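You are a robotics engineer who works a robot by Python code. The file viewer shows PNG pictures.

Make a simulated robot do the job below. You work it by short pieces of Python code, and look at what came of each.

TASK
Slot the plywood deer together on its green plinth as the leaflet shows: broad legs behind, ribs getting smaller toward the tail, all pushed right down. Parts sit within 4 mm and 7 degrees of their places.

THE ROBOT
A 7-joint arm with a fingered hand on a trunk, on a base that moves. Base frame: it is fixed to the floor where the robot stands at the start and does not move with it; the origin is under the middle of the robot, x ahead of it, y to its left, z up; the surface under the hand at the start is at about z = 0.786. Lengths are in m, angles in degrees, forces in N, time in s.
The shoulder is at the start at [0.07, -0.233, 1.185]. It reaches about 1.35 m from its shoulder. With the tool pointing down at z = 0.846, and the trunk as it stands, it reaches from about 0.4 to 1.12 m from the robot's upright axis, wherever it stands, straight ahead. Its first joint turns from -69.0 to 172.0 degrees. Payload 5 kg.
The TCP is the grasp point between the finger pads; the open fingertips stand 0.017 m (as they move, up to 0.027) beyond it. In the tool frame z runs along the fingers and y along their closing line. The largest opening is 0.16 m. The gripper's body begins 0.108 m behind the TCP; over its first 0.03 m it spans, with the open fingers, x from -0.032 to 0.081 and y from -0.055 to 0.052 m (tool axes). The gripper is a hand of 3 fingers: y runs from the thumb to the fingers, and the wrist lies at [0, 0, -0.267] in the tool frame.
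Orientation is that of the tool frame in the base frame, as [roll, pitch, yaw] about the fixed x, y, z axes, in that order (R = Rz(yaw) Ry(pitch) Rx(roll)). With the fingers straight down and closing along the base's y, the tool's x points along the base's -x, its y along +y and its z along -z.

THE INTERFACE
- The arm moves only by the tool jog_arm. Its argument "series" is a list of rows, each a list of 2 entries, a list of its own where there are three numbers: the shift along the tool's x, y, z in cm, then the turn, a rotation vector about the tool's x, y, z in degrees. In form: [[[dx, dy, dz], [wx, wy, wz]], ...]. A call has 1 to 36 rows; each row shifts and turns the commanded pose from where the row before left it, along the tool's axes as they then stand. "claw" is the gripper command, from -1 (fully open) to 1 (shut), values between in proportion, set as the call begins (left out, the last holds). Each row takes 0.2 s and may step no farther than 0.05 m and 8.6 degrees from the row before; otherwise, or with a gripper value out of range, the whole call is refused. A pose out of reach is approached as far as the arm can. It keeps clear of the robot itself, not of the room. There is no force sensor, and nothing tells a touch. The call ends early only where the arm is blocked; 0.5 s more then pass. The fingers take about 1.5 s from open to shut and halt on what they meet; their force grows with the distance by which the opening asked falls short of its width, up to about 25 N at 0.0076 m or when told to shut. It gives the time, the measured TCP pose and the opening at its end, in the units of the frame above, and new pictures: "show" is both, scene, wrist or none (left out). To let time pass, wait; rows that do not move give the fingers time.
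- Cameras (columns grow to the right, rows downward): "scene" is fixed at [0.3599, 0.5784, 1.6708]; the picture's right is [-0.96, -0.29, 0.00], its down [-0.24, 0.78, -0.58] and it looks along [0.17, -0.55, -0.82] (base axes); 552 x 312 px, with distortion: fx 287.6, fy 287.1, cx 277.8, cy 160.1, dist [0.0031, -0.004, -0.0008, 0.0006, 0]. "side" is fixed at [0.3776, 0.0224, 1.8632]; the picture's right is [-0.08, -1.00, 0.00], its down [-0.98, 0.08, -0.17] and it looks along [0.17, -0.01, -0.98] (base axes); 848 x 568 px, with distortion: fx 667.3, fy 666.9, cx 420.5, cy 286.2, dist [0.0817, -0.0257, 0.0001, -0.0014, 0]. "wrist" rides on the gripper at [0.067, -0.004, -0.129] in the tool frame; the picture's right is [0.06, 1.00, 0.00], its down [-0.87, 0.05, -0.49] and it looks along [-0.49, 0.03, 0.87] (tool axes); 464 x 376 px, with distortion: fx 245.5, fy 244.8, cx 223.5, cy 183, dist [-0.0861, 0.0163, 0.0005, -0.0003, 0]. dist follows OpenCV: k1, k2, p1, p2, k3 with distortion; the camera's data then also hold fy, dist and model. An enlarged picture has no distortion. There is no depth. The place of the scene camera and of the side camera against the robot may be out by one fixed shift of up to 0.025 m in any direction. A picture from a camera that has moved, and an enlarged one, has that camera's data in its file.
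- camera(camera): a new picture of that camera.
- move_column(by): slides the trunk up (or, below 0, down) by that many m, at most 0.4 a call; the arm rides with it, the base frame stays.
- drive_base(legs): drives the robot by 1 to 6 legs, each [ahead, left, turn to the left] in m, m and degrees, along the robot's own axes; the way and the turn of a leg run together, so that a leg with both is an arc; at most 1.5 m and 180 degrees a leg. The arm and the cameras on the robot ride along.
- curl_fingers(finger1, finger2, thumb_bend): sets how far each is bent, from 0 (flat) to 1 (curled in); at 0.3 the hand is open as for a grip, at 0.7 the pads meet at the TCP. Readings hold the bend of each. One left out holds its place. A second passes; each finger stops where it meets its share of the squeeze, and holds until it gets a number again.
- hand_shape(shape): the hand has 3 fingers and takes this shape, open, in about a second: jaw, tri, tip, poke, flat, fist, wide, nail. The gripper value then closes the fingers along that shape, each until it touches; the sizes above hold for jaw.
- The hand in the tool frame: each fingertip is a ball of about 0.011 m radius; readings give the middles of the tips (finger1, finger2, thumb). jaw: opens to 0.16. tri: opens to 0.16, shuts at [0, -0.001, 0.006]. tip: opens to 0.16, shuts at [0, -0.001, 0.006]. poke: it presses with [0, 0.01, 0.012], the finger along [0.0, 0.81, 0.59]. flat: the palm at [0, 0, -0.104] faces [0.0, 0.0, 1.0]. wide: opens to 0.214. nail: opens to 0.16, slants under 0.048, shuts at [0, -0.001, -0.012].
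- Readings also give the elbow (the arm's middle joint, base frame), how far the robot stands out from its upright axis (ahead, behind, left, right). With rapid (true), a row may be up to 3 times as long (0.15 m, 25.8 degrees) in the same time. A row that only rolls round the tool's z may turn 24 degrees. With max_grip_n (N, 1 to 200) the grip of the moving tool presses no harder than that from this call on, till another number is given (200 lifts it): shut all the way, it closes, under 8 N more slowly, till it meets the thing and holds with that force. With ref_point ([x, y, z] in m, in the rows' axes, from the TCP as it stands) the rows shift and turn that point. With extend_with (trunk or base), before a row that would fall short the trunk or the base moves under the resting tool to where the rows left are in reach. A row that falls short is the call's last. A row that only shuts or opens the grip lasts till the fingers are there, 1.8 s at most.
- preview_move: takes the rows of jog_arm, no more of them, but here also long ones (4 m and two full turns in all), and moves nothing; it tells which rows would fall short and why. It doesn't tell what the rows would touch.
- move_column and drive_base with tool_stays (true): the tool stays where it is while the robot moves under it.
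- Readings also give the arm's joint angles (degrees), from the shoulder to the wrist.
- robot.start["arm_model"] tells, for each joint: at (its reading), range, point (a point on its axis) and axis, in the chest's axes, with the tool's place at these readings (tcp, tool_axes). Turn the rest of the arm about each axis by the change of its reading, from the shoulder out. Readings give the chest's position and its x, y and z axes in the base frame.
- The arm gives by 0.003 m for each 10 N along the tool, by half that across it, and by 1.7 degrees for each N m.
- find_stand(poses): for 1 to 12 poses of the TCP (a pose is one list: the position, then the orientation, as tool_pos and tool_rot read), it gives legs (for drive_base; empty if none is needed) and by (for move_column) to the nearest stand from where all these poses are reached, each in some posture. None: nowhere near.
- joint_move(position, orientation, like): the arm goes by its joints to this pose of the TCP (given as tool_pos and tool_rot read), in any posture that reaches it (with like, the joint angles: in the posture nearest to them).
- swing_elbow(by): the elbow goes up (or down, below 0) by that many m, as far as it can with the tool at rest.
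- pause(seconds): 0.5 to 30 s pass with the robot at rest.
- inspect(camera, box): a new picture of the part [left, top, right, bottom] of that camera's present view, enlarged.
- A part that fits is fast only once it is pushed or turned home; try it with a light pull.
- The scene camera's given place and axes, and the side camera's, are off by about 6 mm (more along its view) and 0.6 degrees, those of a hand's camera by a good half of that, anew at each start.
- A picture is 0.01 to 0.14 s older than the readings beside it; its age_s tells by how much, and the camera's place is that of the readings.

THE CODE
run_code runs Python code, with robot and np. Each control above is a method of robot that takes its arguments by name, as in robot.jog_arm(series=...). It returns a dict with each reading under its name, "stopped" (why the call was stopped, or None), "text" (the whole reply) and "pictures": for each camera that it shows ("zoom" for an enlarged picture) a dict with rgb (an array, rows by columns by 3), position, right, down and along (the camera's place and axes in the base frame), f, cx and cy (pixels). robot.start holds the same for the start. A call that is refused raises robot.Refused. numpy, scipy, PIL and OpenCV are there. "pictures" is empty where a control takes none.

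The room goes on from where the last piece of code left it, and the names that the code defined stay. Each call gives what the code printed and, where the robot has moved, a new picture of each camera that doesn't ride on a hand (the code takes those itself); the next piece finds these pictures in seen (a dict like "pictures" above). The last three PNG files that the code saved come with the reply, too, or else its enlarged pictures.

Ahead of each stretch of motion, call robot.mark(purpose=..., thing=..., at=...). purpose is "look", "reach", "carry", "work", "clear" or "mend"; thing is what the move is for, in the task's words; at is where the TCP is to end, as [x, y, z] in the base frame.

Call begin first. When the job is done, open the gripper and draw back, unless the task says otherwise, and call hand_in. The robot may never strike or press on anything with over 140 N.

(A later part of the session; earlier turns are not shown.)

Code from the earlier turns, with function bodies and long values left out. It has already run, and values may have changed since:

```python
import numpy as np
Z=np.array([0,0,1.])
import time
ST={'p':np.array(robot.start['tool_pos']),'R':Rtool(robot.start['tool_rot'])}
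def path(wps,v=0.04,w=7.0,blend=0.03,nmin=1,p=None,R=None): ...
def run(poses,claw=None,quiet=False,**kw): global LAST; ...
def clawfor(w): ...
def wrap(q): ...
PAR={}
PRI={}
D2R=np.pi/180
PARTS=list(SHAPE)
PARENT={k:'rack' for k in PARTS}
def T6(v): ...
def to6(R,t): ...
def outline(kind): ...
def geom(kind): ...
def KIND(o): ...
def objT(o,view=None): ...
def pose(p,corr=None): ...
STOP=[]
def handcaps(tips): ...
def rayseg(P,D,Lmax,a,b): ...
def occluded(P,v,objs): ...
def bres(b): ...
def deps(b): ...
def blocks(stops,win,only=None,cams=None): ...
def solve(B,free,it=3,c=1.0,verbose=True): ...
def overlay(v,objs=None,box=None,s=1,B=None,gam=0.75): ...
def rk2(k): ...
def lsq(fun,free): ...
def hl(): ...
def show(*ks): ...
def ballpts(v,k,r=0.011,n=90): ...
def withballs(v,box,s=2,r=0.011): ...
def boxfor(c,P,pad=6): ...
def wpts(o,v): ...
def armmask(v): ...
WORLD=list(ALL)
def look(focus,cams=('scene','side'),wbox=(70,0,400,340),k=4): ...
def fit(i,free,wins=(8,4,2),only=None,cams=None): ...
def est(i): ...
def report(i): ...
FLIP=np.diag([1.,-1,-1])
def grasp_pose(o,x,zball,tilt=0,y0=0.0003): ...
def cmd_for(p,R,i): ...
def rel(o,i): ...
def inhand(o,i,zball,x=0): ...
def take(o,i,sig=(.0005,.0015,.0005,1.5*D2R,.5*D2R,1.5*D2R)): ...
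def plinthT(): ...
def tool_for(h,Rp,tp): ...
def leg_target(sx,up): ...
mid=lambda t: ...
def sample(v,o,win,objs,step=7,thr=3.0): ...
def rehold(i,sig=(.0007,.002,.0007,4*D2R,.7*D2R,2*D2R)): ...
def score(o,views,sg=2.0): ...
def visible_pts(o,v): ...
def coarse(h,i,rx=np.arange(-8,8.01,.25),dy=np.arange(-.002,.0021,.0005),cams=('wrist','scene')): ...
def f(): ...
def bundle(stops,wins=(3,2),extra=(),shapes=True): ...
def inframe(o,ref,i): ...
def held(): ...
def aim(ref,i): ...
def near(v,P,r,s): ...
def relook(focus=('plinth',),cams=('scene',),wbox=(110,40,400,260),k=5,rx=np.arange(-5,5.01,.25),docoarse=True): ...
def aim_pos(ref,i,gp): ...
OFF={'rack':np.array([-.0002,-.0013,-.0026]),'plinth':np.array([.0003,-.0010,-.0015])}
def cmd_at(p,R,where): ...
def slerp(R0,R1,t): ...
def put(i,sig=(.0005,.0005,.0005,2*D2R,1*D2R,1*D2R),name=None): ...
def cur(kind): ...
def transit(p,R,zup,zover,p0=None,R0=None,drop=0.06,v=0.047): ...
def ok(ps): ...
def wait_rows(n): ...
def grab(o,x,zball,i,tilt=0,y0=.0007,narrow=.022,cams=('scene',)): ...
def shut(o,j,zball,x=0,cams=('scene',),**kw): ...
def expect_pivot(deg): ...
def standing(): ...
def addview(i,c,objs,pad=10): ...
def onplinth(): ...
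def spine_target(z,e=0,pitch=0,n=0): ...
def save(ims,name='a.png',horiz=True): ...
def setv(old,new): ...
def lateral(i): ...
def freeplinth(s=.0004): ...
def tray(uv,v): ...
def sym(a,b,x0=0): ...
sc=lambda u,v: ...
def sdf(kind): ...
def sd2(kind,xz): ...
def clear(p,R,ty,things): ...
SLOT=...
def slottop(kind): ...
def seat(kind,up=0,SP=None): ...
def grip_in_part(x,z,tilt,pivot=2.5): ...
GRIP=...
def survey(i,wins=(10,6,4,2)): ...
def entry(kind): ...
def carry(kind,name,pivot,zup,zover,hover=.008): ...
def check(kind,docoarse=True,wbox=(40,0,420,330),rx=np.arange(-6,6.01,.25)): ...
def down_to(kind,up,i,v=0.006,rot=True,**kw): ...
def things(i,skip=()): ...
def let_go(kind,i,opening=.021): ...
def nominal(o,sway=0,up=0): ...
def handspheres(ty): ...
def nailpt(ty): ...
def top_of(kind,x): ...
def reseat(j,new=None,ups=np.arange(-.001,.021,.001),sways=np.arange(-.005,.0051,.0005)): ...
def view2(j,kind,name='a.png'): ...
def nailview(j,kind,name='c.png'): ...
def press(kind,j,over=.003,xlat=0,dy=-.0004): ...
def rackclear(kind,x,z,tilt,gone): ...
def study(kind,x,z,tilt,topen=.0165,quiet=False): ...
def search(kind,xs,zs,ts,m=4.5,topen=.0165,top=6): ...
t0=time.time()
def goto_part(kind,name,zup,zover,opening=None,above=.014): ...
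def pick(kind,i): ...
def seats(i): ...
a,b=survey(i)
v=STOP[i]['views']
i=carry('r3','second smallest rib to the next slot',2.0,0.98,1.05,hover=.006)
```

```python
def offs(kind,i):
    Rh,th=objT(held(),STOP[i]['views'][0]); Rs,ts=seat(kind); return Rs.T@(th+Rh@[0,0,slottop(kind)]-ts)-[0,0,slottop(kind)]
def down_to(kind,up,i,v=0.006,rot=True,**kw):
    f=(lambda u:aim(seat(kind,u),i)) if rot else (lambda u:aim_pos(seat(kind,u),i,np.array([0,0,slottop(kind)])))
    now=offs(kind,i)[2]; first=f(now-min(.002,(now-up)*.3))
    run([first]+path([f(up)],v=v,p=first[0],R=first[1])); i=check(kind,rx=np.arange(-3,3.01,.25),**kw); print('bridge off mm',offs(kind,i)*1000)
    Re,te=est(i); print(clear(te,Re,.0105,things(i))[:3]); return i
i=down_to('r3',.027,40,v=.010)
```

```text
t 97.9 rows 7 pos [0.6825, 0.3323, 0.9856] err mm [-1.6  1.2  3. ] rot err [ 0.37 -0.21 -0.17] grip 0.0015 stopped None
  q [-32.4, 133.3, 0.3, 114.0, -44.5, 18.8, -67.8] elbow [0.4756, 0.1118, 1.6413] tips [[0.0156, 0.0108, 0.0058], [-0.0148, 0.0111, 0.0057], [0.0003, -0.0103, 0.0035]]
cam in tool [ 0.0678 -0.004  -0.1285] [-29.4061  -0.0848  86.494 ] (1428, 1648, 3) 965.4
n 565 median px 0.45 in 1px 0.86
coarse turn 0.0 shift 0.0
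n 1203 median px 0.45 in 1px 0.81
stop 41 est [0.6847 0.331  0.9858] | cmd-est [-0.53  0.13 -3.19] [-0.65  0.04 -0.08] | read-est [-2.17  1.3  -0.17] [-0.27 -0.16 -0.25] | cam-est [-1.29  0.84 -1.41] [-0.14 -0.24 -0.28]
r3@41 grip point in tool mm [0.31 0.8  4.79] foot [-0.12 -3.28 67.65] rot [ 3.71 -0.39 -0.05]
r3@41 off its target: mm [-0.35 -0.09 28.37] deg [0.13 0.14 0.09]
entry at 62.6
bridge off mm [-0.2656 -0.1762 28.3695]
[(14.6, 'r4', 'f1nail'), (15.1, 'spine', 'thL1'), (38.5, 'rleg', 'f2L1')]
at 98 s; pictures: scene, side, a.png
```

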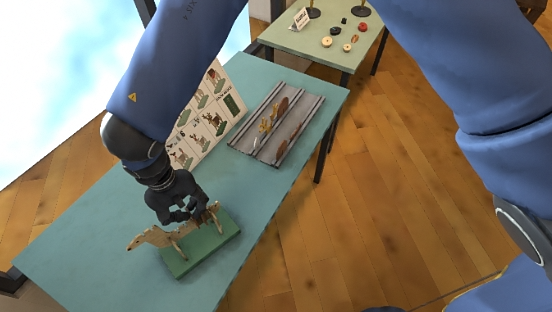

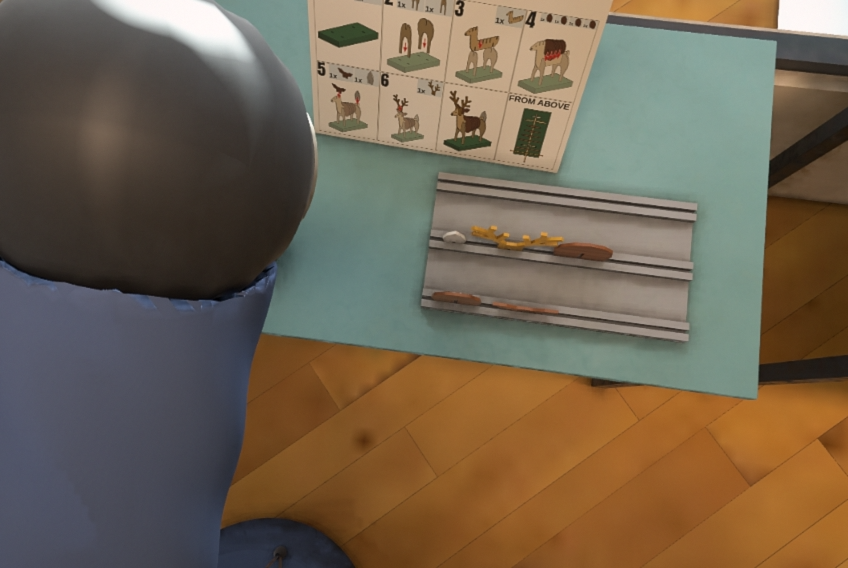

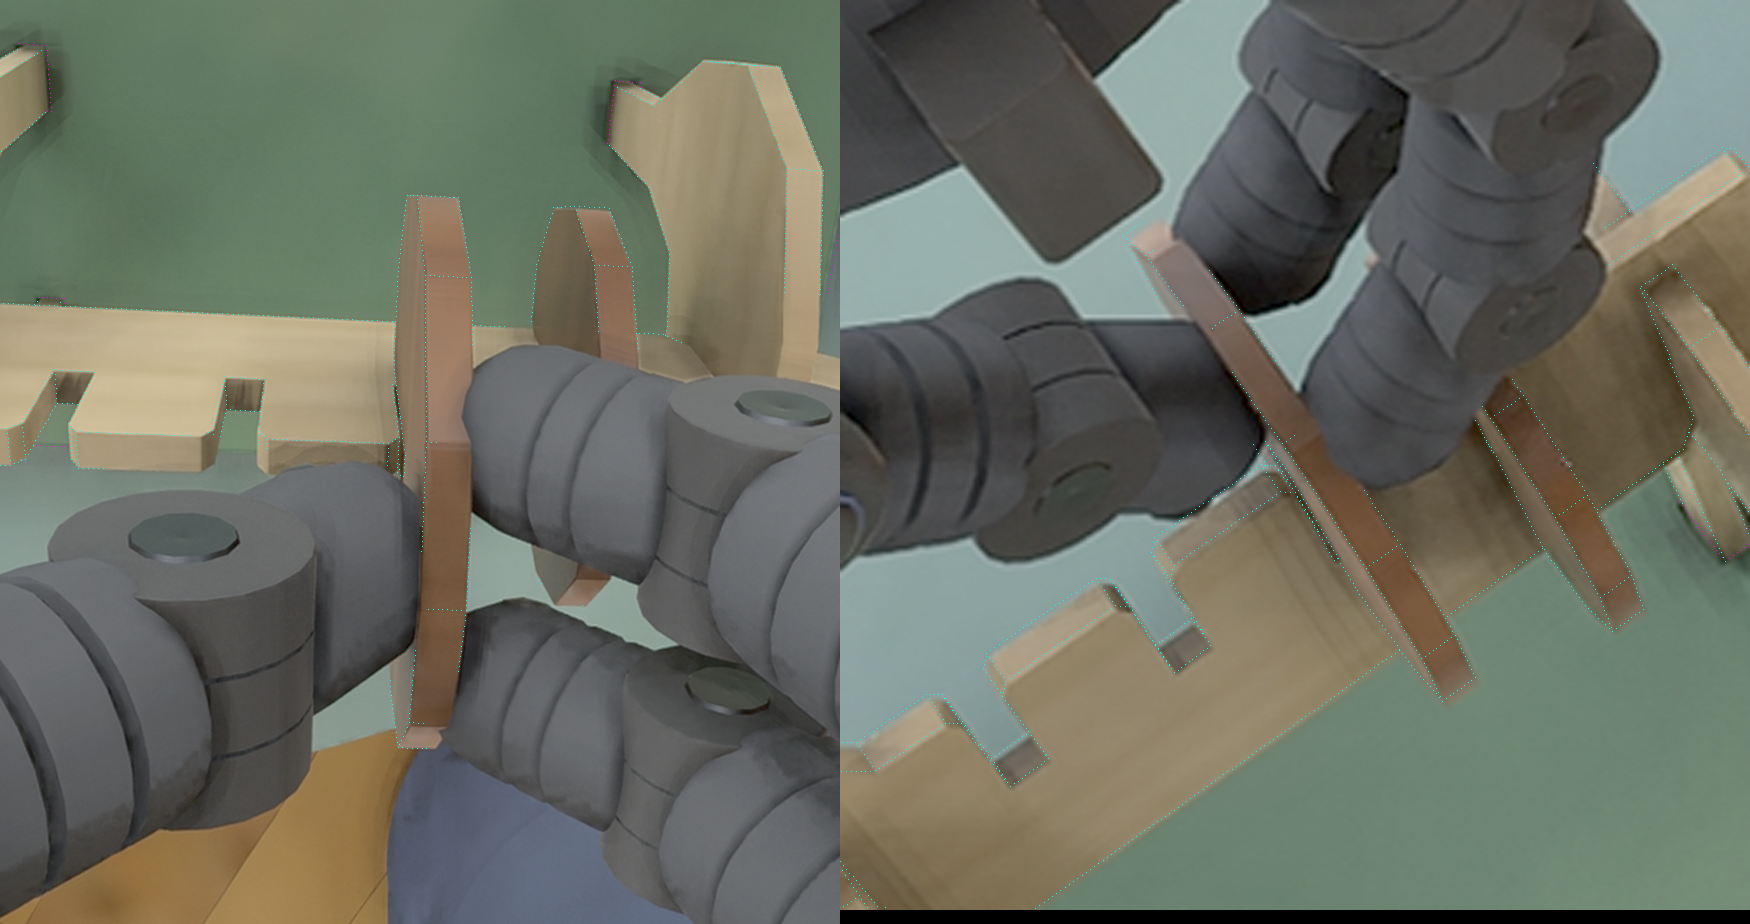

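```python
i=down_to('r3',.016,41,v=.007,rot=False)
def release(kind,i,rise=.029,opening=.010):
    n=put(i,sig=(.0006,.0006,.003,2*D2R,2*D2R,2*D2R))
    run(wait_rows(2)+path([(ST['p']+Z*rise,None)],v=.014),claw=clawfor(opening))
    j=look(['plinth']+standing(),cams=('scene',),wbox=(40,0,420,330),k=4); reseat(j,n); view2(j,kind,'b.png'); return j
d=offs('r3',i)
if d[2]<.018 and np.abs(d[:2]).max()<.001:
    robot.mark(purpose='work',thing='let the rib slide in and press it home',at=[float(a) for a in ST['p']])
    j=release('r3',i,rise=.012)
```

```text
t 98.8 rows 3 pos [0.6841, 0.331, 0.9726] err mm [-0.3 -0.1  2.4] rot err [ 0.32 -0.29 -0.17] grip 0.0018 stopped None
  q [-33.7, 133.1, 0.5, 113.8, -43.9, 17.9, -67.7] elbow [0.4812, 0.1167, 1.6345] tips [[0.0156, 0.0108, 0.0058], [-0.0148, 0.0111, 0.0057], [0.0004, -0.0108, 0.004]]
cam in tool [ 0.0673 -0.005  -0.1304] [-29.5026  -0.0934  86.5093] (1428, 1648, 3) 965.4
n 520 median px 0.44 in 1px 0.82
coarse turn 0.0 shift 0.0
n 1139 median px 0.48 in 1px 0.79
stop 42 est [0.6849 0.3311 0.9735] | cmd-est [-0.5   0.01 -3.25] [-0.63  0.09 -0.05] | read-est [-0.84 -0.12 -0.86] [-0.31 -0.2  -0.22] | cam-est [ 0.06  0.74 -0.1 ] [-0.12 -0.2  -0.26]
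r3@42 grip point in tool mm [0.34 0.68 4.58] foot [-0.25 -3.25 67.45] rot [ 3.58 -0.54  0.06]
r3@42 off its target: mm [-0.25  0.17 16.26] deg [ 0.02  0.24 -0.06]
entry at 62.6
bridge off mm [-0.1032  0.1627 16.256 ]
[(3.6, 'spine', 'thnail'), (5.2, 'r4', 'f2nail'), (33.6, 'rleg', 'f2nail')]
t 100.5 rows 3 pos [0.6823, 0.3316, 0.9854] err mm [-2.1  0.5  3.2] rot err [ 0.4  -0.35 -0.17] grip 0.0094 stopped None
  q [-32.4, 133.2, 0.2, 114.0, -44.5, 18.8, -67.9] elbow [0.4743, 0.1105, 1.6434] tips [[0.0161, 0.0148, 0.0061], [-0.0148, 0.0158, 0.0061], [-0.0009, -0.017, 0.0045]]
cam in tool [ 0.0684 -0.003  -0.13  ] [-29.4779   0.0083  86.432 ] (1428, 1648, 3) 965.4
sway mm 0.5
n 592 median px 0.52 in 1px 0.78
n 1086 median px 0.28 in 1px 0.89
height mm 1.0 [1375, 1475, 1503, 1446, 1362, 1294, 1219, 1139, 1068, 998, 955, 905, 834, 796, 767, 731, 717, 701, 682, 654, 637, 631]
n 1231 median px 0.29 in 1px 0.93
stop 43 est [0.6829 0.3317 0.9855] | cmd-est [ 1.51 -0.58 -3.29] [-0.26  0.46  0.23] | read-est [-0.64 -0.11 -0.1 ] [0.14 0.11 0.06] | cam-est [-0.02 -1.77  0.33] [0.23 0.15 0.09]
   fleg@p11 [ 62.34  -0.48 -17.51] [  0.02  -0.12 -90.27]
   rleg@p19 [-61.88  -0.25 -17.2 ] [ -0.06  -0.2  -89.96]
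   r3@p42 [-11.91   0.48  82.82] [ -0.11   0.32 -90.32]
   r4@p33 [-35.82   0.46  87.54] [  0.06  -0.44 -90.22]
   spine@p26 [ 0.1   0.19 87.61] [   0.11   -0.2  -180.19]
r3@p42 off its target: mm [-0.25  0.02  0.57] deg [ 0.09  0.43 -0.13]
at 101 s; pictures: scene, side, a.png, b.png
```

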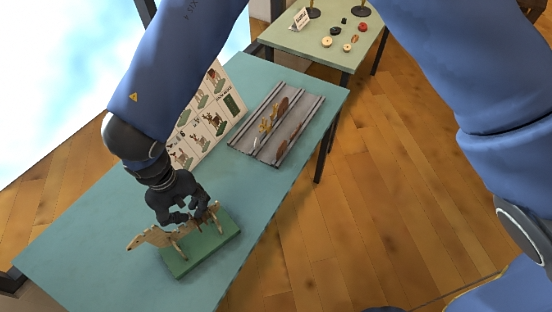

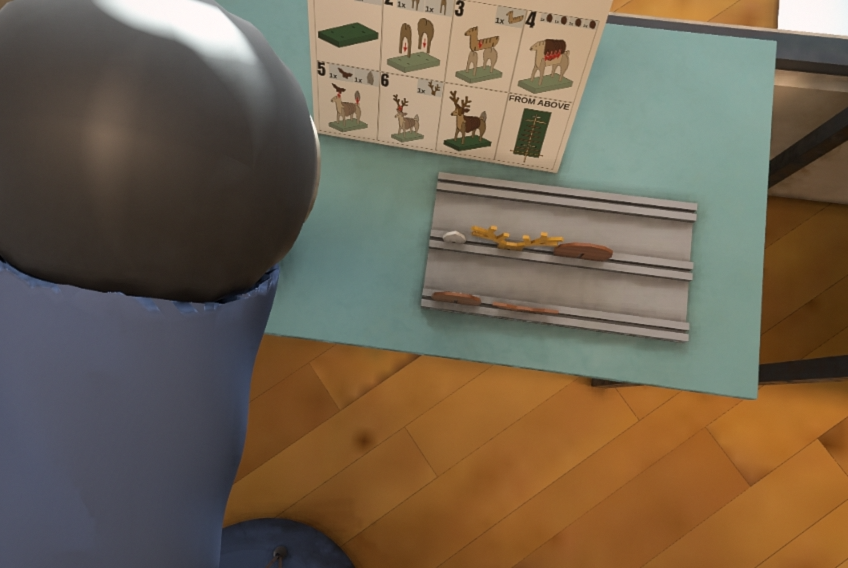

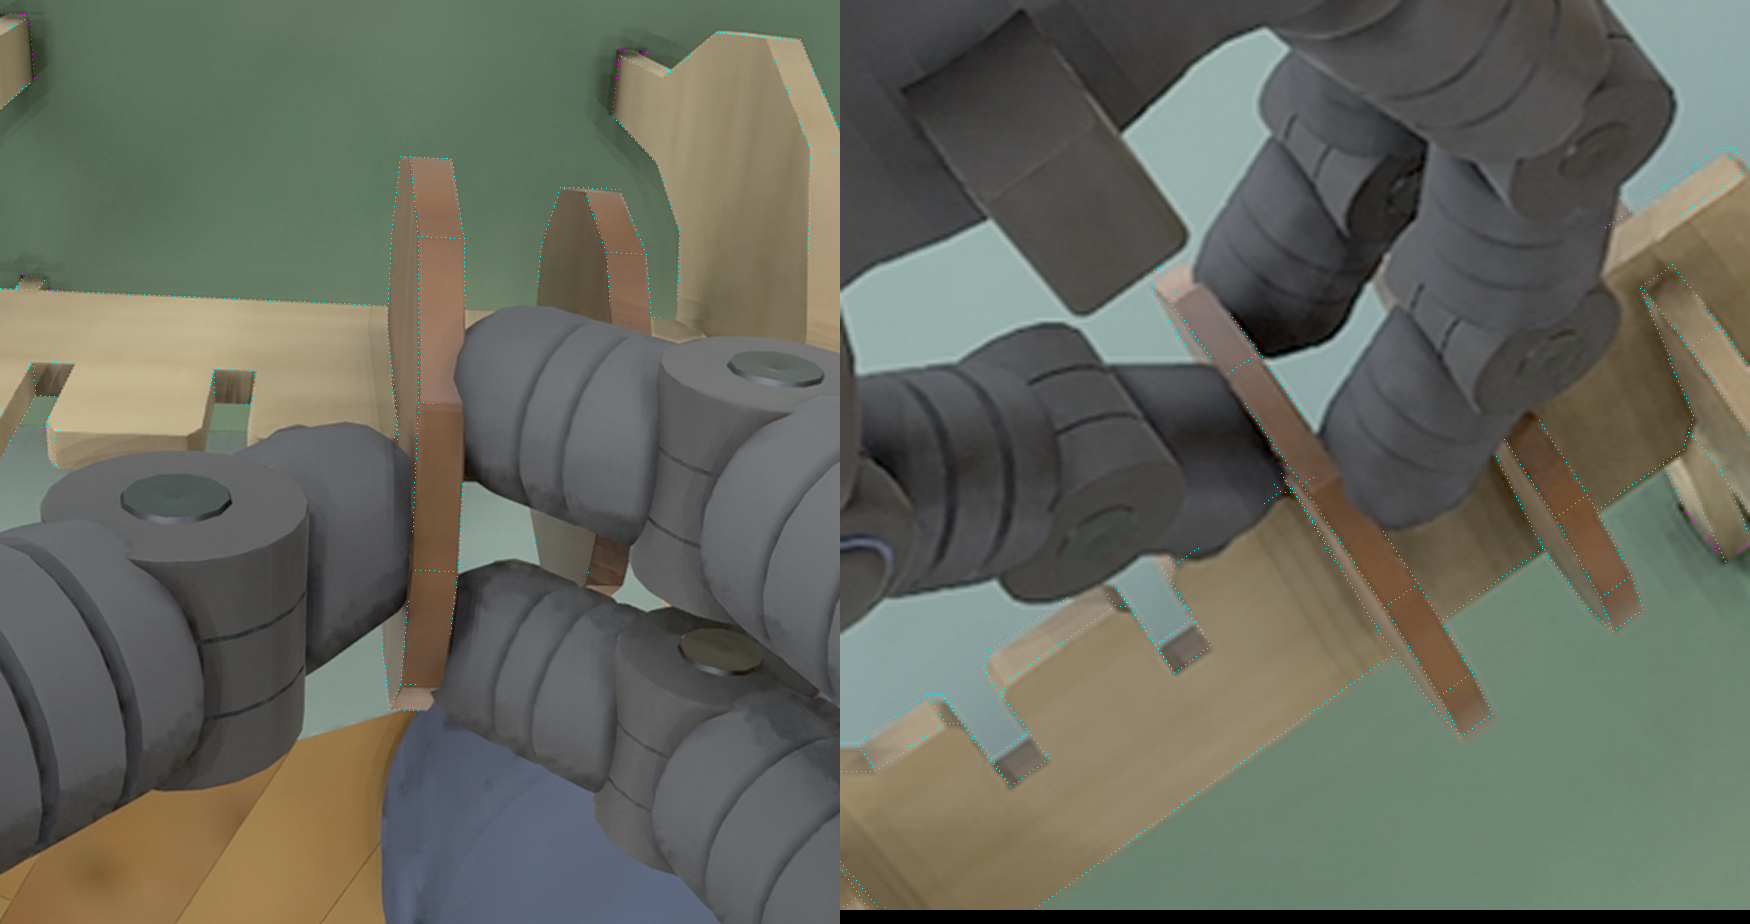

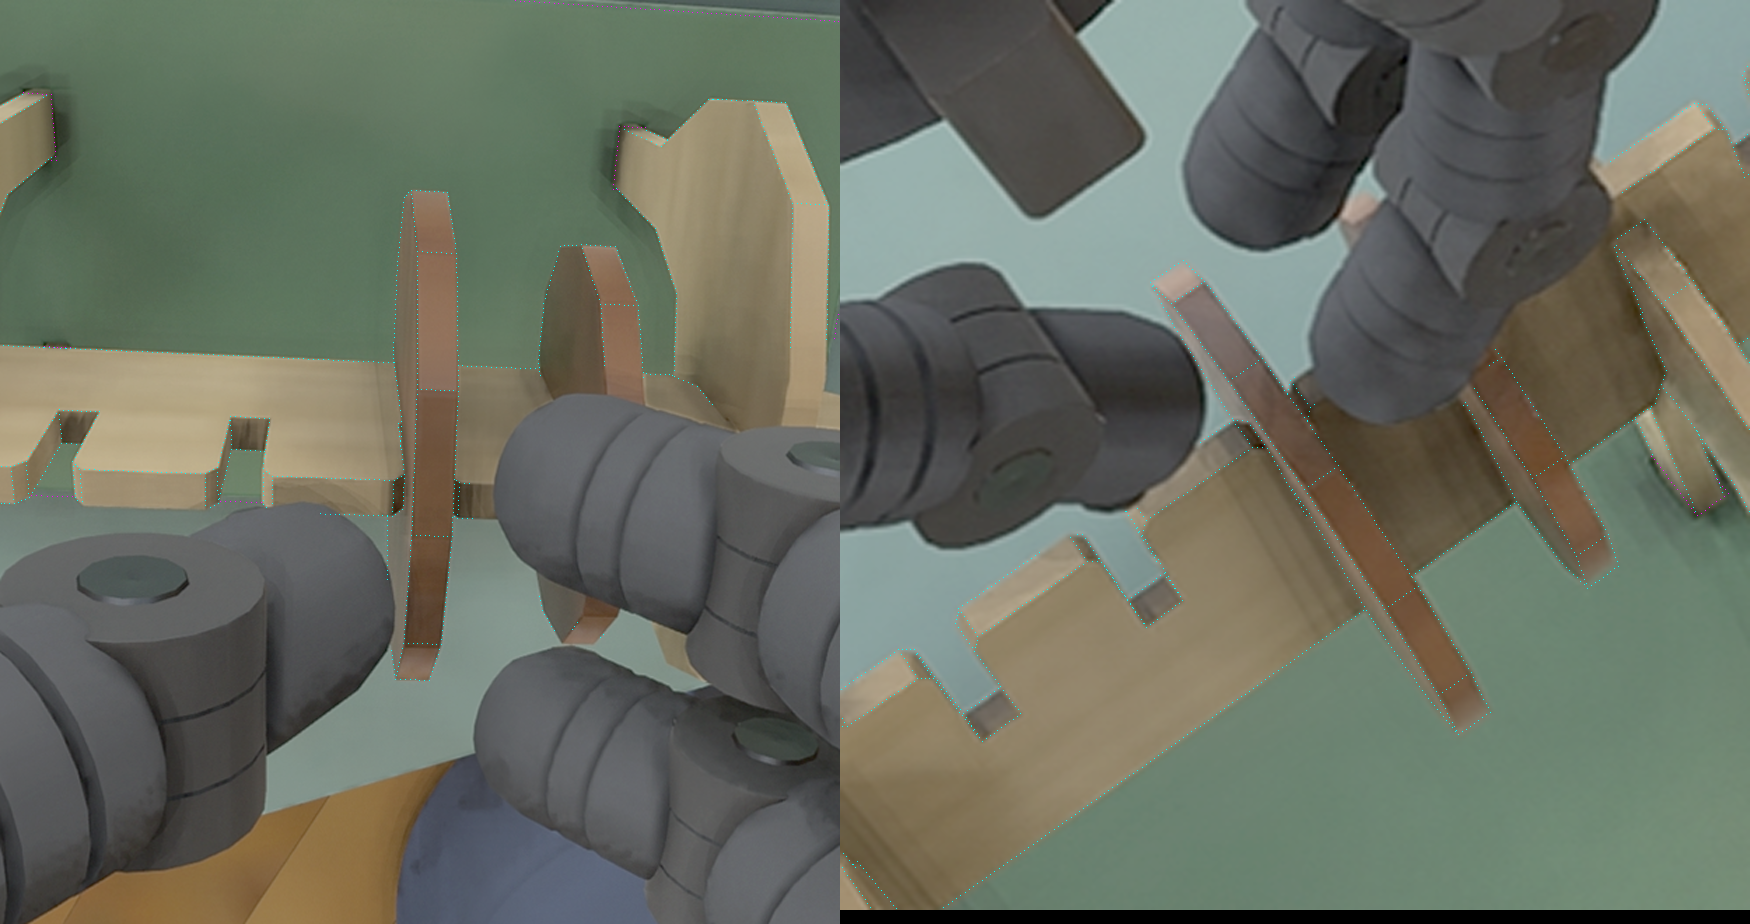

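```python
def press(kind,j,over=.003,xlat=0,dy=-.0004,lift=.018,tilt_extra=None):
    Re,te=est(j); ty=-STOP[j]['tips'][2][1]; Rs,ts=seat(kind); th=things(j)
    S,N=handspheres(ty); nl=np.array([k for k,n in enumerate(N) if n=='thnail'])
    nail=te+Re@nailpt(ty); tgt=ts+Rs@np.array([xlat,-dy,0]); d=(tgt-nail)*[1,1,0]
    for dz in np.arange(.03,-.04,-.0002):       # height of first touch
        c=clear(te+d+Z*dz,Re,ty,th)
        if c[0][0]<=0: break
    print('shift',d*1000,'touch at',round(dz*1000,1),c[:3]); assert c[0][1]==kind and c[0][2].startswith('th') and c[1][0]>1.2
    p0=ST['p']; hov=max(dz+.004,0); a=p0+Z*hov; b=a+d; c_=p0+d+Z*(dz-over)
    for t in np.linspace(0,1,8): assert clear(te+Z*hov+d*t,Re,ty,th)[0][0]>1.5
    ps=path(([(a,None)] if hov>.0005 else [])+[(b,None),(c_,None)],v=.009,blend=.002); ps+=[ps[-1]]+path([(c_+Z*lift,None)],v=.014,p=c_)
    robot.mark(purpose='work',thing='press the %s home'%NAME[kind],at=[float(a) for a in c_])
    run(ps)
    k=look(['plinth']+standing(),cams=('scene',),wbox=(40,0,420,330),k=4); reseat(k,cur(kind),ups=np.arange(-.001,.0061,.0005)); view2(k,kind); return k
NAME=dict(r3='second smallest rib',r2='second largest rib',r1='largest rib',ears='ears',tail='tail',antl='antlers')
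k=press('r3',43)
```

```text
shift [ -8.9663 -17.9799  -0.    ] touch at -2.4 [(-0.1, 'r3', 'thnail'), (13.3, 'r4', 'f2nail'), (13.7, 'spine', 'thnail')]
t 102.6 rows 8 pos [0.6735, 0.3127, 0.9958] err mm [-2.  -0.4  1. ] rot err [ 0.12 -0.05 -0.07] grip 0.0096 stopped None
  q [-29.3, 132.7, -2.0, 115.3, -45.5, 19.1, -69.0] elbow [0.4621, 0.0943, 1.6488] tips [[0.0161, 0.0148, 0.0061], [-0.0148, 0.0158, 0.0061], [-0.0009, -0.017, 0.0045]]
cam in tool [ 0.0678 -0.0052 -0.1298] [-29.3576   0.1415  86.5069] (1428, 1648, 3) 965.4
sway mm 0.5
n 701 median px 0.51 in 1px 0.78
n 1221 median px 0.27 in 1px 0.89
height mm 0.0 [1266, 1275, 1276, 1272, 1262, 1250, 1233, 1218, 1203, 1189, 1170, 1147, 1123, 1101, 1079]
n 1338 median px 0.26 in 1px 0.9
stop 44 est [0.6742 0.3135 0.9975] | cmd-est [ 1.27 -0.37 -2.72] [-0.01  0.19  0.08] | read-est [-0.7  -0.82 -1.73] [0.11 0.15 0.01] | cam-est [ 0.72 -0.65 -1.72] [ 0.02  0.13 -0.02]
   fleg@p11 [ 62.53  -0.14 -17.42] [  0.12  -0.05 -90.15]
   rleg@p19 [-61.68   0.16 -17.23] [  0.04  -0.01 -90.01]
   r3@p42 [-11.96   0.53  82.54] [ -0.12   0.31 -90.05]
   r4@p33 [-35.69   0.8   87.71] [ -0.01   0.42 -90.2 ]
   spine@p26 [ 0.14  0.31 87.65] [   0.01   -0.16 -180.13]
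r3@p42 off its target: mm [-0.19 -0.08  0.26] deg [0.04 0.31 0.08]
at 103 s; pictures: scene, side, a.png
```

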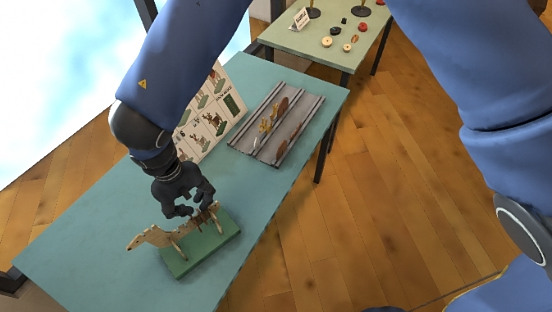

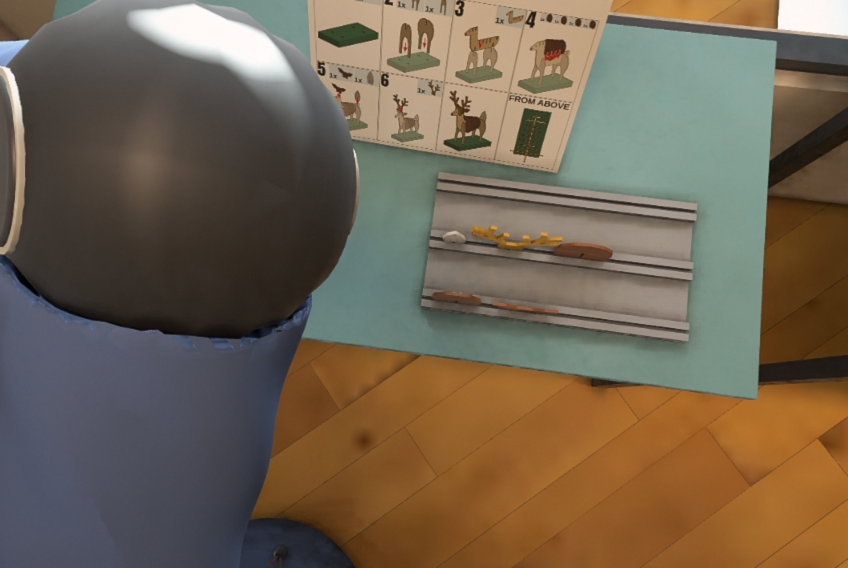

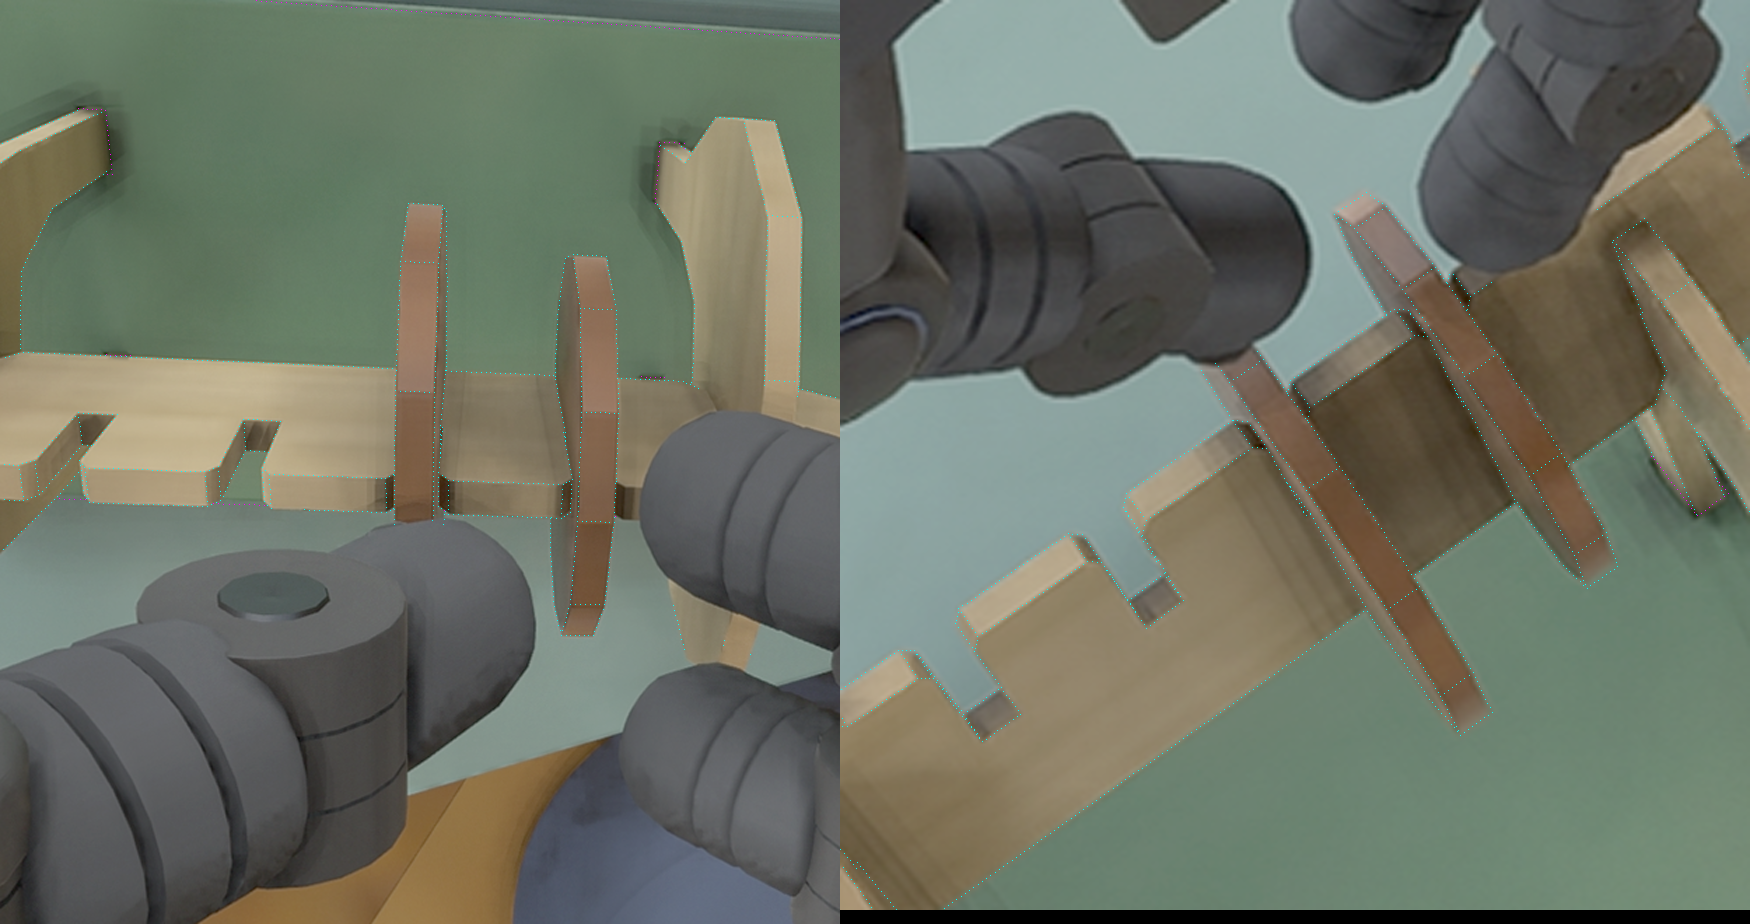

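```python
def setplinth(v):
    Ts={o:objT(o) for o in standing()}; PAR['plinth']=np.array(v); Rp,tp=plinthT()
    for o,(R,t) in Ts.items(): PAR[o]=to6(Rp.T@R,Rp.T@(t-tp))
setplinth([.69139,.34033,.80723,0,0,57.64*D2R])
def survey(i,wins=(10,6,4,2)):
    a=addview(i,'side',['plinth']+standing()); b=addview(i,'scene',['plinth']+standing())
    for o in standing(): PRI[o]=(PAR[o].copy(),np.array([.0015,.001,.001,1.5*D2R,1*D2R,1.5*D2R]))
    for w in wins:
        B=[x for v in(a,b) for o in ['plinth']+standing() for x in [sample(v,o,w,STOP[i]['objs'])] if x is not None]
        for x in B: x['E']=geom(KIND(x['o']))[1]
        solve(B,standing(),c=max(.7,w/3),it=2,verbose=(w==wins[-1]))
    print('plinth residual px',np.round([np.median(np.abs(bres(x))) for x in B if x['o']=='plinth'],2)); onplinth(); return a,b
def pathclear(ps,ty,h=None,skip=(),start=0):
    th={KIND(o):objT(o) for o in WORLD if KIND(o) in PARTS and PARENT[o]!='tool' and KIND(o) not in skip}; worst=[]
    seq=[(ST['p'],ST['R'])]+list(ps)
    for n_,((p0,R0),(p1,R1)) in enumerate(zip(seq[:-1],seq[1:])):
        if n_<start: continue
        for t in(.25,.5,.75,1):
            p=p0+(p1-p0)*t-OFF['plinth']; R=slerp(R0,R1,t); c=clear(p,R,ty,th)[0]; worst.append(c+(n_,))
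            if h:
                Rh,t_=T6(PAR[h]); ol=outline(KIND(h)); ol=np.concatenate([ol+(np.roll(ol,-1,0)-ol)*a for a in(0,.25,.5,.75)]); C=(np.c_[ol[:,0],0*ol[:,0],ol[:,1]]@Rh.T+t_)@R.T+p
                for kind,(Ro,to) in th.items():
                    q=(C-to)@Ro; d=np.hypot(np.maximum(sd2(kind,q[:,[0,2]]),0),np.maximum(np.abs(q[:,1])-.00245,0))-.00245; worst.append((round(float(d.min())*1000,1),kind,'held',n_))
    worst.sort(); out={}
    for w in worst: out.setdefault((w[1],w[2]=='held'),w)
    return list(out.values())[:4]
def goto_part(kind,name,zup,zover,opening=None,above=.014):
    x,z,tilt=GRIP[kind]; g,Rg=grasp_pose(kind,x,z+.0003,tilt,y0=.0003); p,R=cmd_at(g+Z*above,Rg,'rack')
    ps=transit(p,R,zup,zover); pc=pathclear(ps,.026 if opening else .021); print('clearance',pc); assert pc[0][0]>4
    print(np.round(np.array([a for a,_ in ps]),3).T); assert ok(ps)
    q,Q=cmd_at(*(lambda Rp,tp,Rg,tg:(tp+Rp@tg,Rp@Rg))(*seat(kind,.017),*grip_in_part(x,z,tilt)),'plinth')
    assert ok([ps[len(ps)//2],ps[-1],(p+Z*.12,R),((p+q)/2+Z*.12,slerp(R,Q,.5)),(q+Z*.09,Q),(q,Q)])
    robot.mark(purpose='reach',thing=name,at=[float(a) for a in g])
    run(ps,claw=None if opening is None else clawfor(opening))
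    i=look([kind],cams=('scene',)); fit(i,['adj%d'%i],only=['rack']+[o for o in WORLD if PARENT[o]=='rack']); report(i); inhand(kind,i,z,x); return i
i=goto_part('r2','second largest rib',1.04,0.99,opening=.03)
a,b=survey(i); seats(i); v=STOP[i]['views']; save([withballs(v[0],(300,200,900,1100),s=.8),overlay(a,s=.7),overlay(b,s=1)])
```

```text
clearance [(12.3, 'r2', 'f1L0tip', 14), (19.4, 'r3', 'thnail', 0), (37.4, 'rleg', 'cam', 2), (38.1, 'ears', 'cam', 11)]
[[ 0.675  0.667  0.655  0.643  0.63   0.618  0.606  0.593  0.581  0.569  0.556  0.545  0.544  0.544  0.544]
 [ 0.313  0.29   0.254  0.219  0.183  0.148  0.112  0.077  0.041  0.006 -0.029 -0.06  -0.065 -0.065 -0.065]
 [ 1.013  1.031  1.032  1.028  1.023  1.018  1.013  1.009  1.004  0.999  0.994  0.969  0.924  0.893  0.878]]
t 106.5 rows 15 pos [0.5439, -0.0636, 0.8794] err mm [0.  1.3 1.6] rot err [ 0.29 -0.04 -0.12] grip 0.0295 stopped None
  q [31.5, 121.2, -85.5, 109.2, -21.9, 24.7, -43.3] elbow [0.2262, -0.1762, 1.5595] tips [[0.0152, 0.0254, 0.006], [-0.0145, 0.0242, 0.005], [-0.0003, -0.0269, 0.0046]]
cam in tool [ 0.0667 -0.0044 -0.1301] [-29.458   -0.078   86.2893] (1463, 1431, 3) 969.3
n 588 median px 0.34 in 1px 0.89
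stop 45 est [ 0.5436 -0.0647  0.8799] | cmd-est [ 0.21 -0.21 -2.12] [-0.31 -0.03 -0.03] | read-est [ 0.25  1.13 -0.53] [-0.02 -0.07 -0.16] | cam-est [ 0.54  1.14 -0.05] [-0.   -0.28 -0.03]
r2 grip point in tool mm [ 5.76  0.56 20.25] foot [19.79  0.43 90.56] rot [ 0.1  19.3   0.02]
n 1803 median px 0.22 in 1px 0.93
plinth residual px [0.54 0.45]
   fleg@p11 [ 61.94   0.31 -17.08] [  0.09   0.06 -90.02]
   rleg@p19 [-62.14   0.46 -17.18] [  0.06   0.11 -90.  ]
   r3@p42 [-12.3    0.93  82.96] [  0.09   0.71 -90.13]
   r4@p33 [-36.07   0.64  88.57] [  0.15   0.5  -90.02]
   spine@p26 [-0.34  0.37 87.85] [ -0.03  -0.08 179.97]
r3@p42 off its target: mm [-0.56  0.05  0.49] deg [ 0.17  0.68 -0.1 ]
r4@p33 off its target: mm [-0.25  0.27  1.07] deg [0.23 0.47 0.01]
at 107 s; pictures: scene, side, a.png
```

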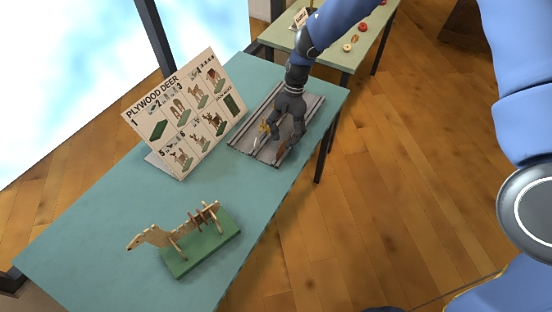

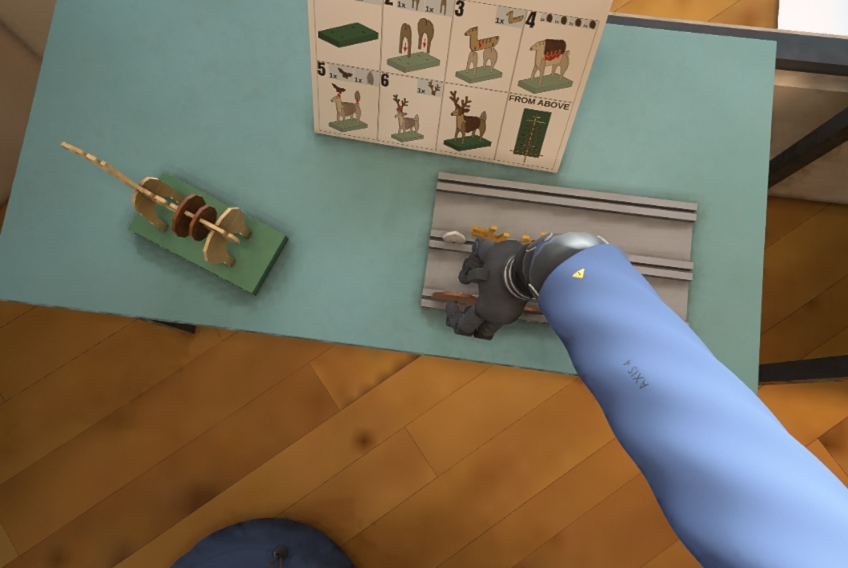

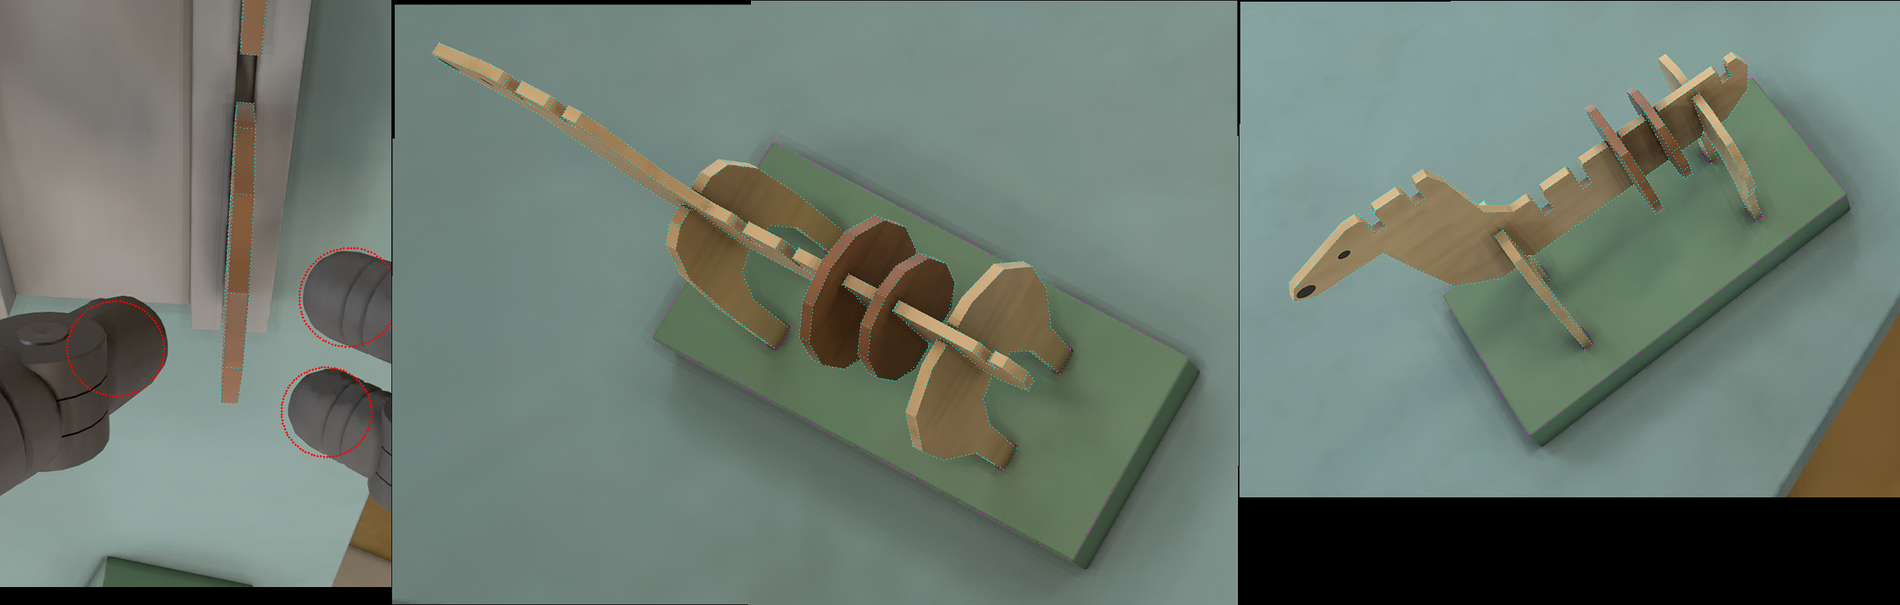

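```python
def carry(kind,name,pivot,zup,zover,hover=.006,side=None):
    h=expect_pivot(pivot); p,R=cmd_at(*tool_for(h,*seat(kind,entry(kind)+hover)),'plinth')
    p0=ST['p']; R0=ST['R']; up=np.r_[p0[:2],zup]; ov=np.r_[p[:2],max(zover,p[2]+.03)]
    ps=path([(up,R0),(up+(ov-up)*.72+Z*.012,slerp(R0,R,.85)),(ov,R),(p,R)],v=0.046,blend=0.04)
    pc=pathclear(ps,.0105,h); print('clearance',pc); assert pc[0][0]>2.5
    print(np.round(np.array([a for a,_ in ps]),3).T); assert ok(ps)
    robot.mark(purpose='carry',thing=name,at=[float(a) for a in p-Z*(entry(kind)+hover-.016)])
    run(ps); i=check(kind); print('bridge off mm',offs(kind,i)*1000); return i
k,h=pick('r2',45)
i=carry('r2','second largest rib to the third slot',2.0,1.0,1.07)
```

```text
t 107.4 rows 2 pos [0.5435, -0.0637, 0.8645] err mm [0.1 1.7 2. ] rot err [ 0.18 -0.1   0.05] grip 0.0232 stopped None
cam in tool [ 0.0677 -0.0032 -0.1293] [-29.5149  -0.0142  86.4479] (1408, 1255, 3) 970.1
n 817 median px 0.33 in 1px 0.89
stop 46 est [ 0.5432 -0.0648  0.8642] | cmd-est [ 0.19 -0.59 -1.75] [-0.23  0.02 -0.05] | read-est [0.31 1.15 0.26] [-0.06 -0.09 -0.  ] | cam-est [-0.61  0.84 -0.2 ] [ 0.03 -0.19 -0.01]
r2 grip point in tool mm [0.23 0.25 5.22] foot [13.91  0.33 75.91] rot [-0.06 18.93  0.03]
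t 108.7 rows 1 pos [0.5433, -0.0637, 0.8646] err mm [-0.1  1.7  2.1] rot err [ 0.18 -0.1   0.05] grip 0.0017 stopped None
  q [31.3, 120.1, -86.5, 108.9, -21.2, 23.3, -43.5] elbow [0.2338, -0.1767, 1.5492] tips [[0.0148, 0.011, 0.0061], [-0.0148, 0.0099, 0.0073], [0.0002, -0.0128, 0.0061]]
cam in tool [ 0.0677 -0.0032 -0.1293] [-29.5015  -0.0009  86.459 ] (1408, 1255, 3) 970.1
coarse turn -0.25 shift -1.0
n 780 median px 0.28 in 1px 0.89
stop 47 est [ 0.5426 -0.0648  0.8648] | cmd-est [ 0.76 -0.59 -2.35] [-0.16  0.15 -0.04] | read-est [ 0.68  1.15 -0.23] [0.02 0.05 0.01] | cam-est [-0.26  0.82 -0.72] [ 0.1  -0.04  0.  ]
r2@47 grip point in tool mm [ 0.46 -0.73  5.94] foot [13.84 -0.44 76.38] rot [-0.23 18.77  0.35]
clearance [(5.6, 'spine', 'held', 16), (15.6, 'ears', 'held', 0), (19.2, 'r3', 'held', 16), (29.0, 'spine', 'thJ1', 16)]
[[ 0.543  0.543  0.543  0.55   0.563  0.576  0.588  0.601  0.614  0.627  0.639  0.652  0.668  0.684  0.7    0.707  0.707]
 [-0.065 -0.065 -0.065 -0.049 -0.017  0.015  0.047  0.079  0.111  0.143  0.175  0.208  0.248  0.287  0.327  0.344  0.344]
 [ 0.88   0.914  0.957  0.994  1.01   1.017  1.024  1.031  1.037  1.044  1.051  1.058  1.063  1.066  1.066  1.047  1.033]]
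t 113.1 rows 17 pos [0.7062, 0.3427, 1.0348] err mm [-0.4 -1.   2.1] rot err [ 0.29 -0.06  0.02] grip 0.001 stopped None
  q [-31.4, 132.3, -2.2, 101.9, -39.6, 45.1, -75.7] elbow [0.4729, 0.1002, 1.6379] tips [[0.0148, 0.011, 0.0061], [-0.0151, 0.0099, 0.0058], [0.0009, -0.0107, 0.0046]]
cam in tool [ 0.0662 -0.0045 -0.1294] [-29.4212   0.0069  86.4891] (1428, 1648, 3) 965.4
n 1059 median px 0.29 in 1px 0.9
coarse turn 1.75 shift 1.5
n 1876 median px 0.27 in 1px 0.93
stop 48 est [0.7066 0.3436 1.0358] | cmd-est [-0.07  0.09 -3.09] [-0.38  0.05 -0.  ] | read-est [-0.43 -0.87 -1.02] [-0.09 -0.01  0.01] | cam-est [-0.76 -0.09 -1.12] [-0.04 -0.02 -0.03]
r2@48 grip point in tool mm [0.56 0.56 4.88] foot [14.22 -3.7  75.14] rot [ 3.47 18.96  1.57]
r2@48 off its target: mm [ 0.47  0.89 76.11] deg [ 1.88 -0.05 -1.14]
entry at 68.4
bridge off mm [ 0.4239 -0.4539 76.0887]
at 113 s; pictures: scene, side, a.png
```

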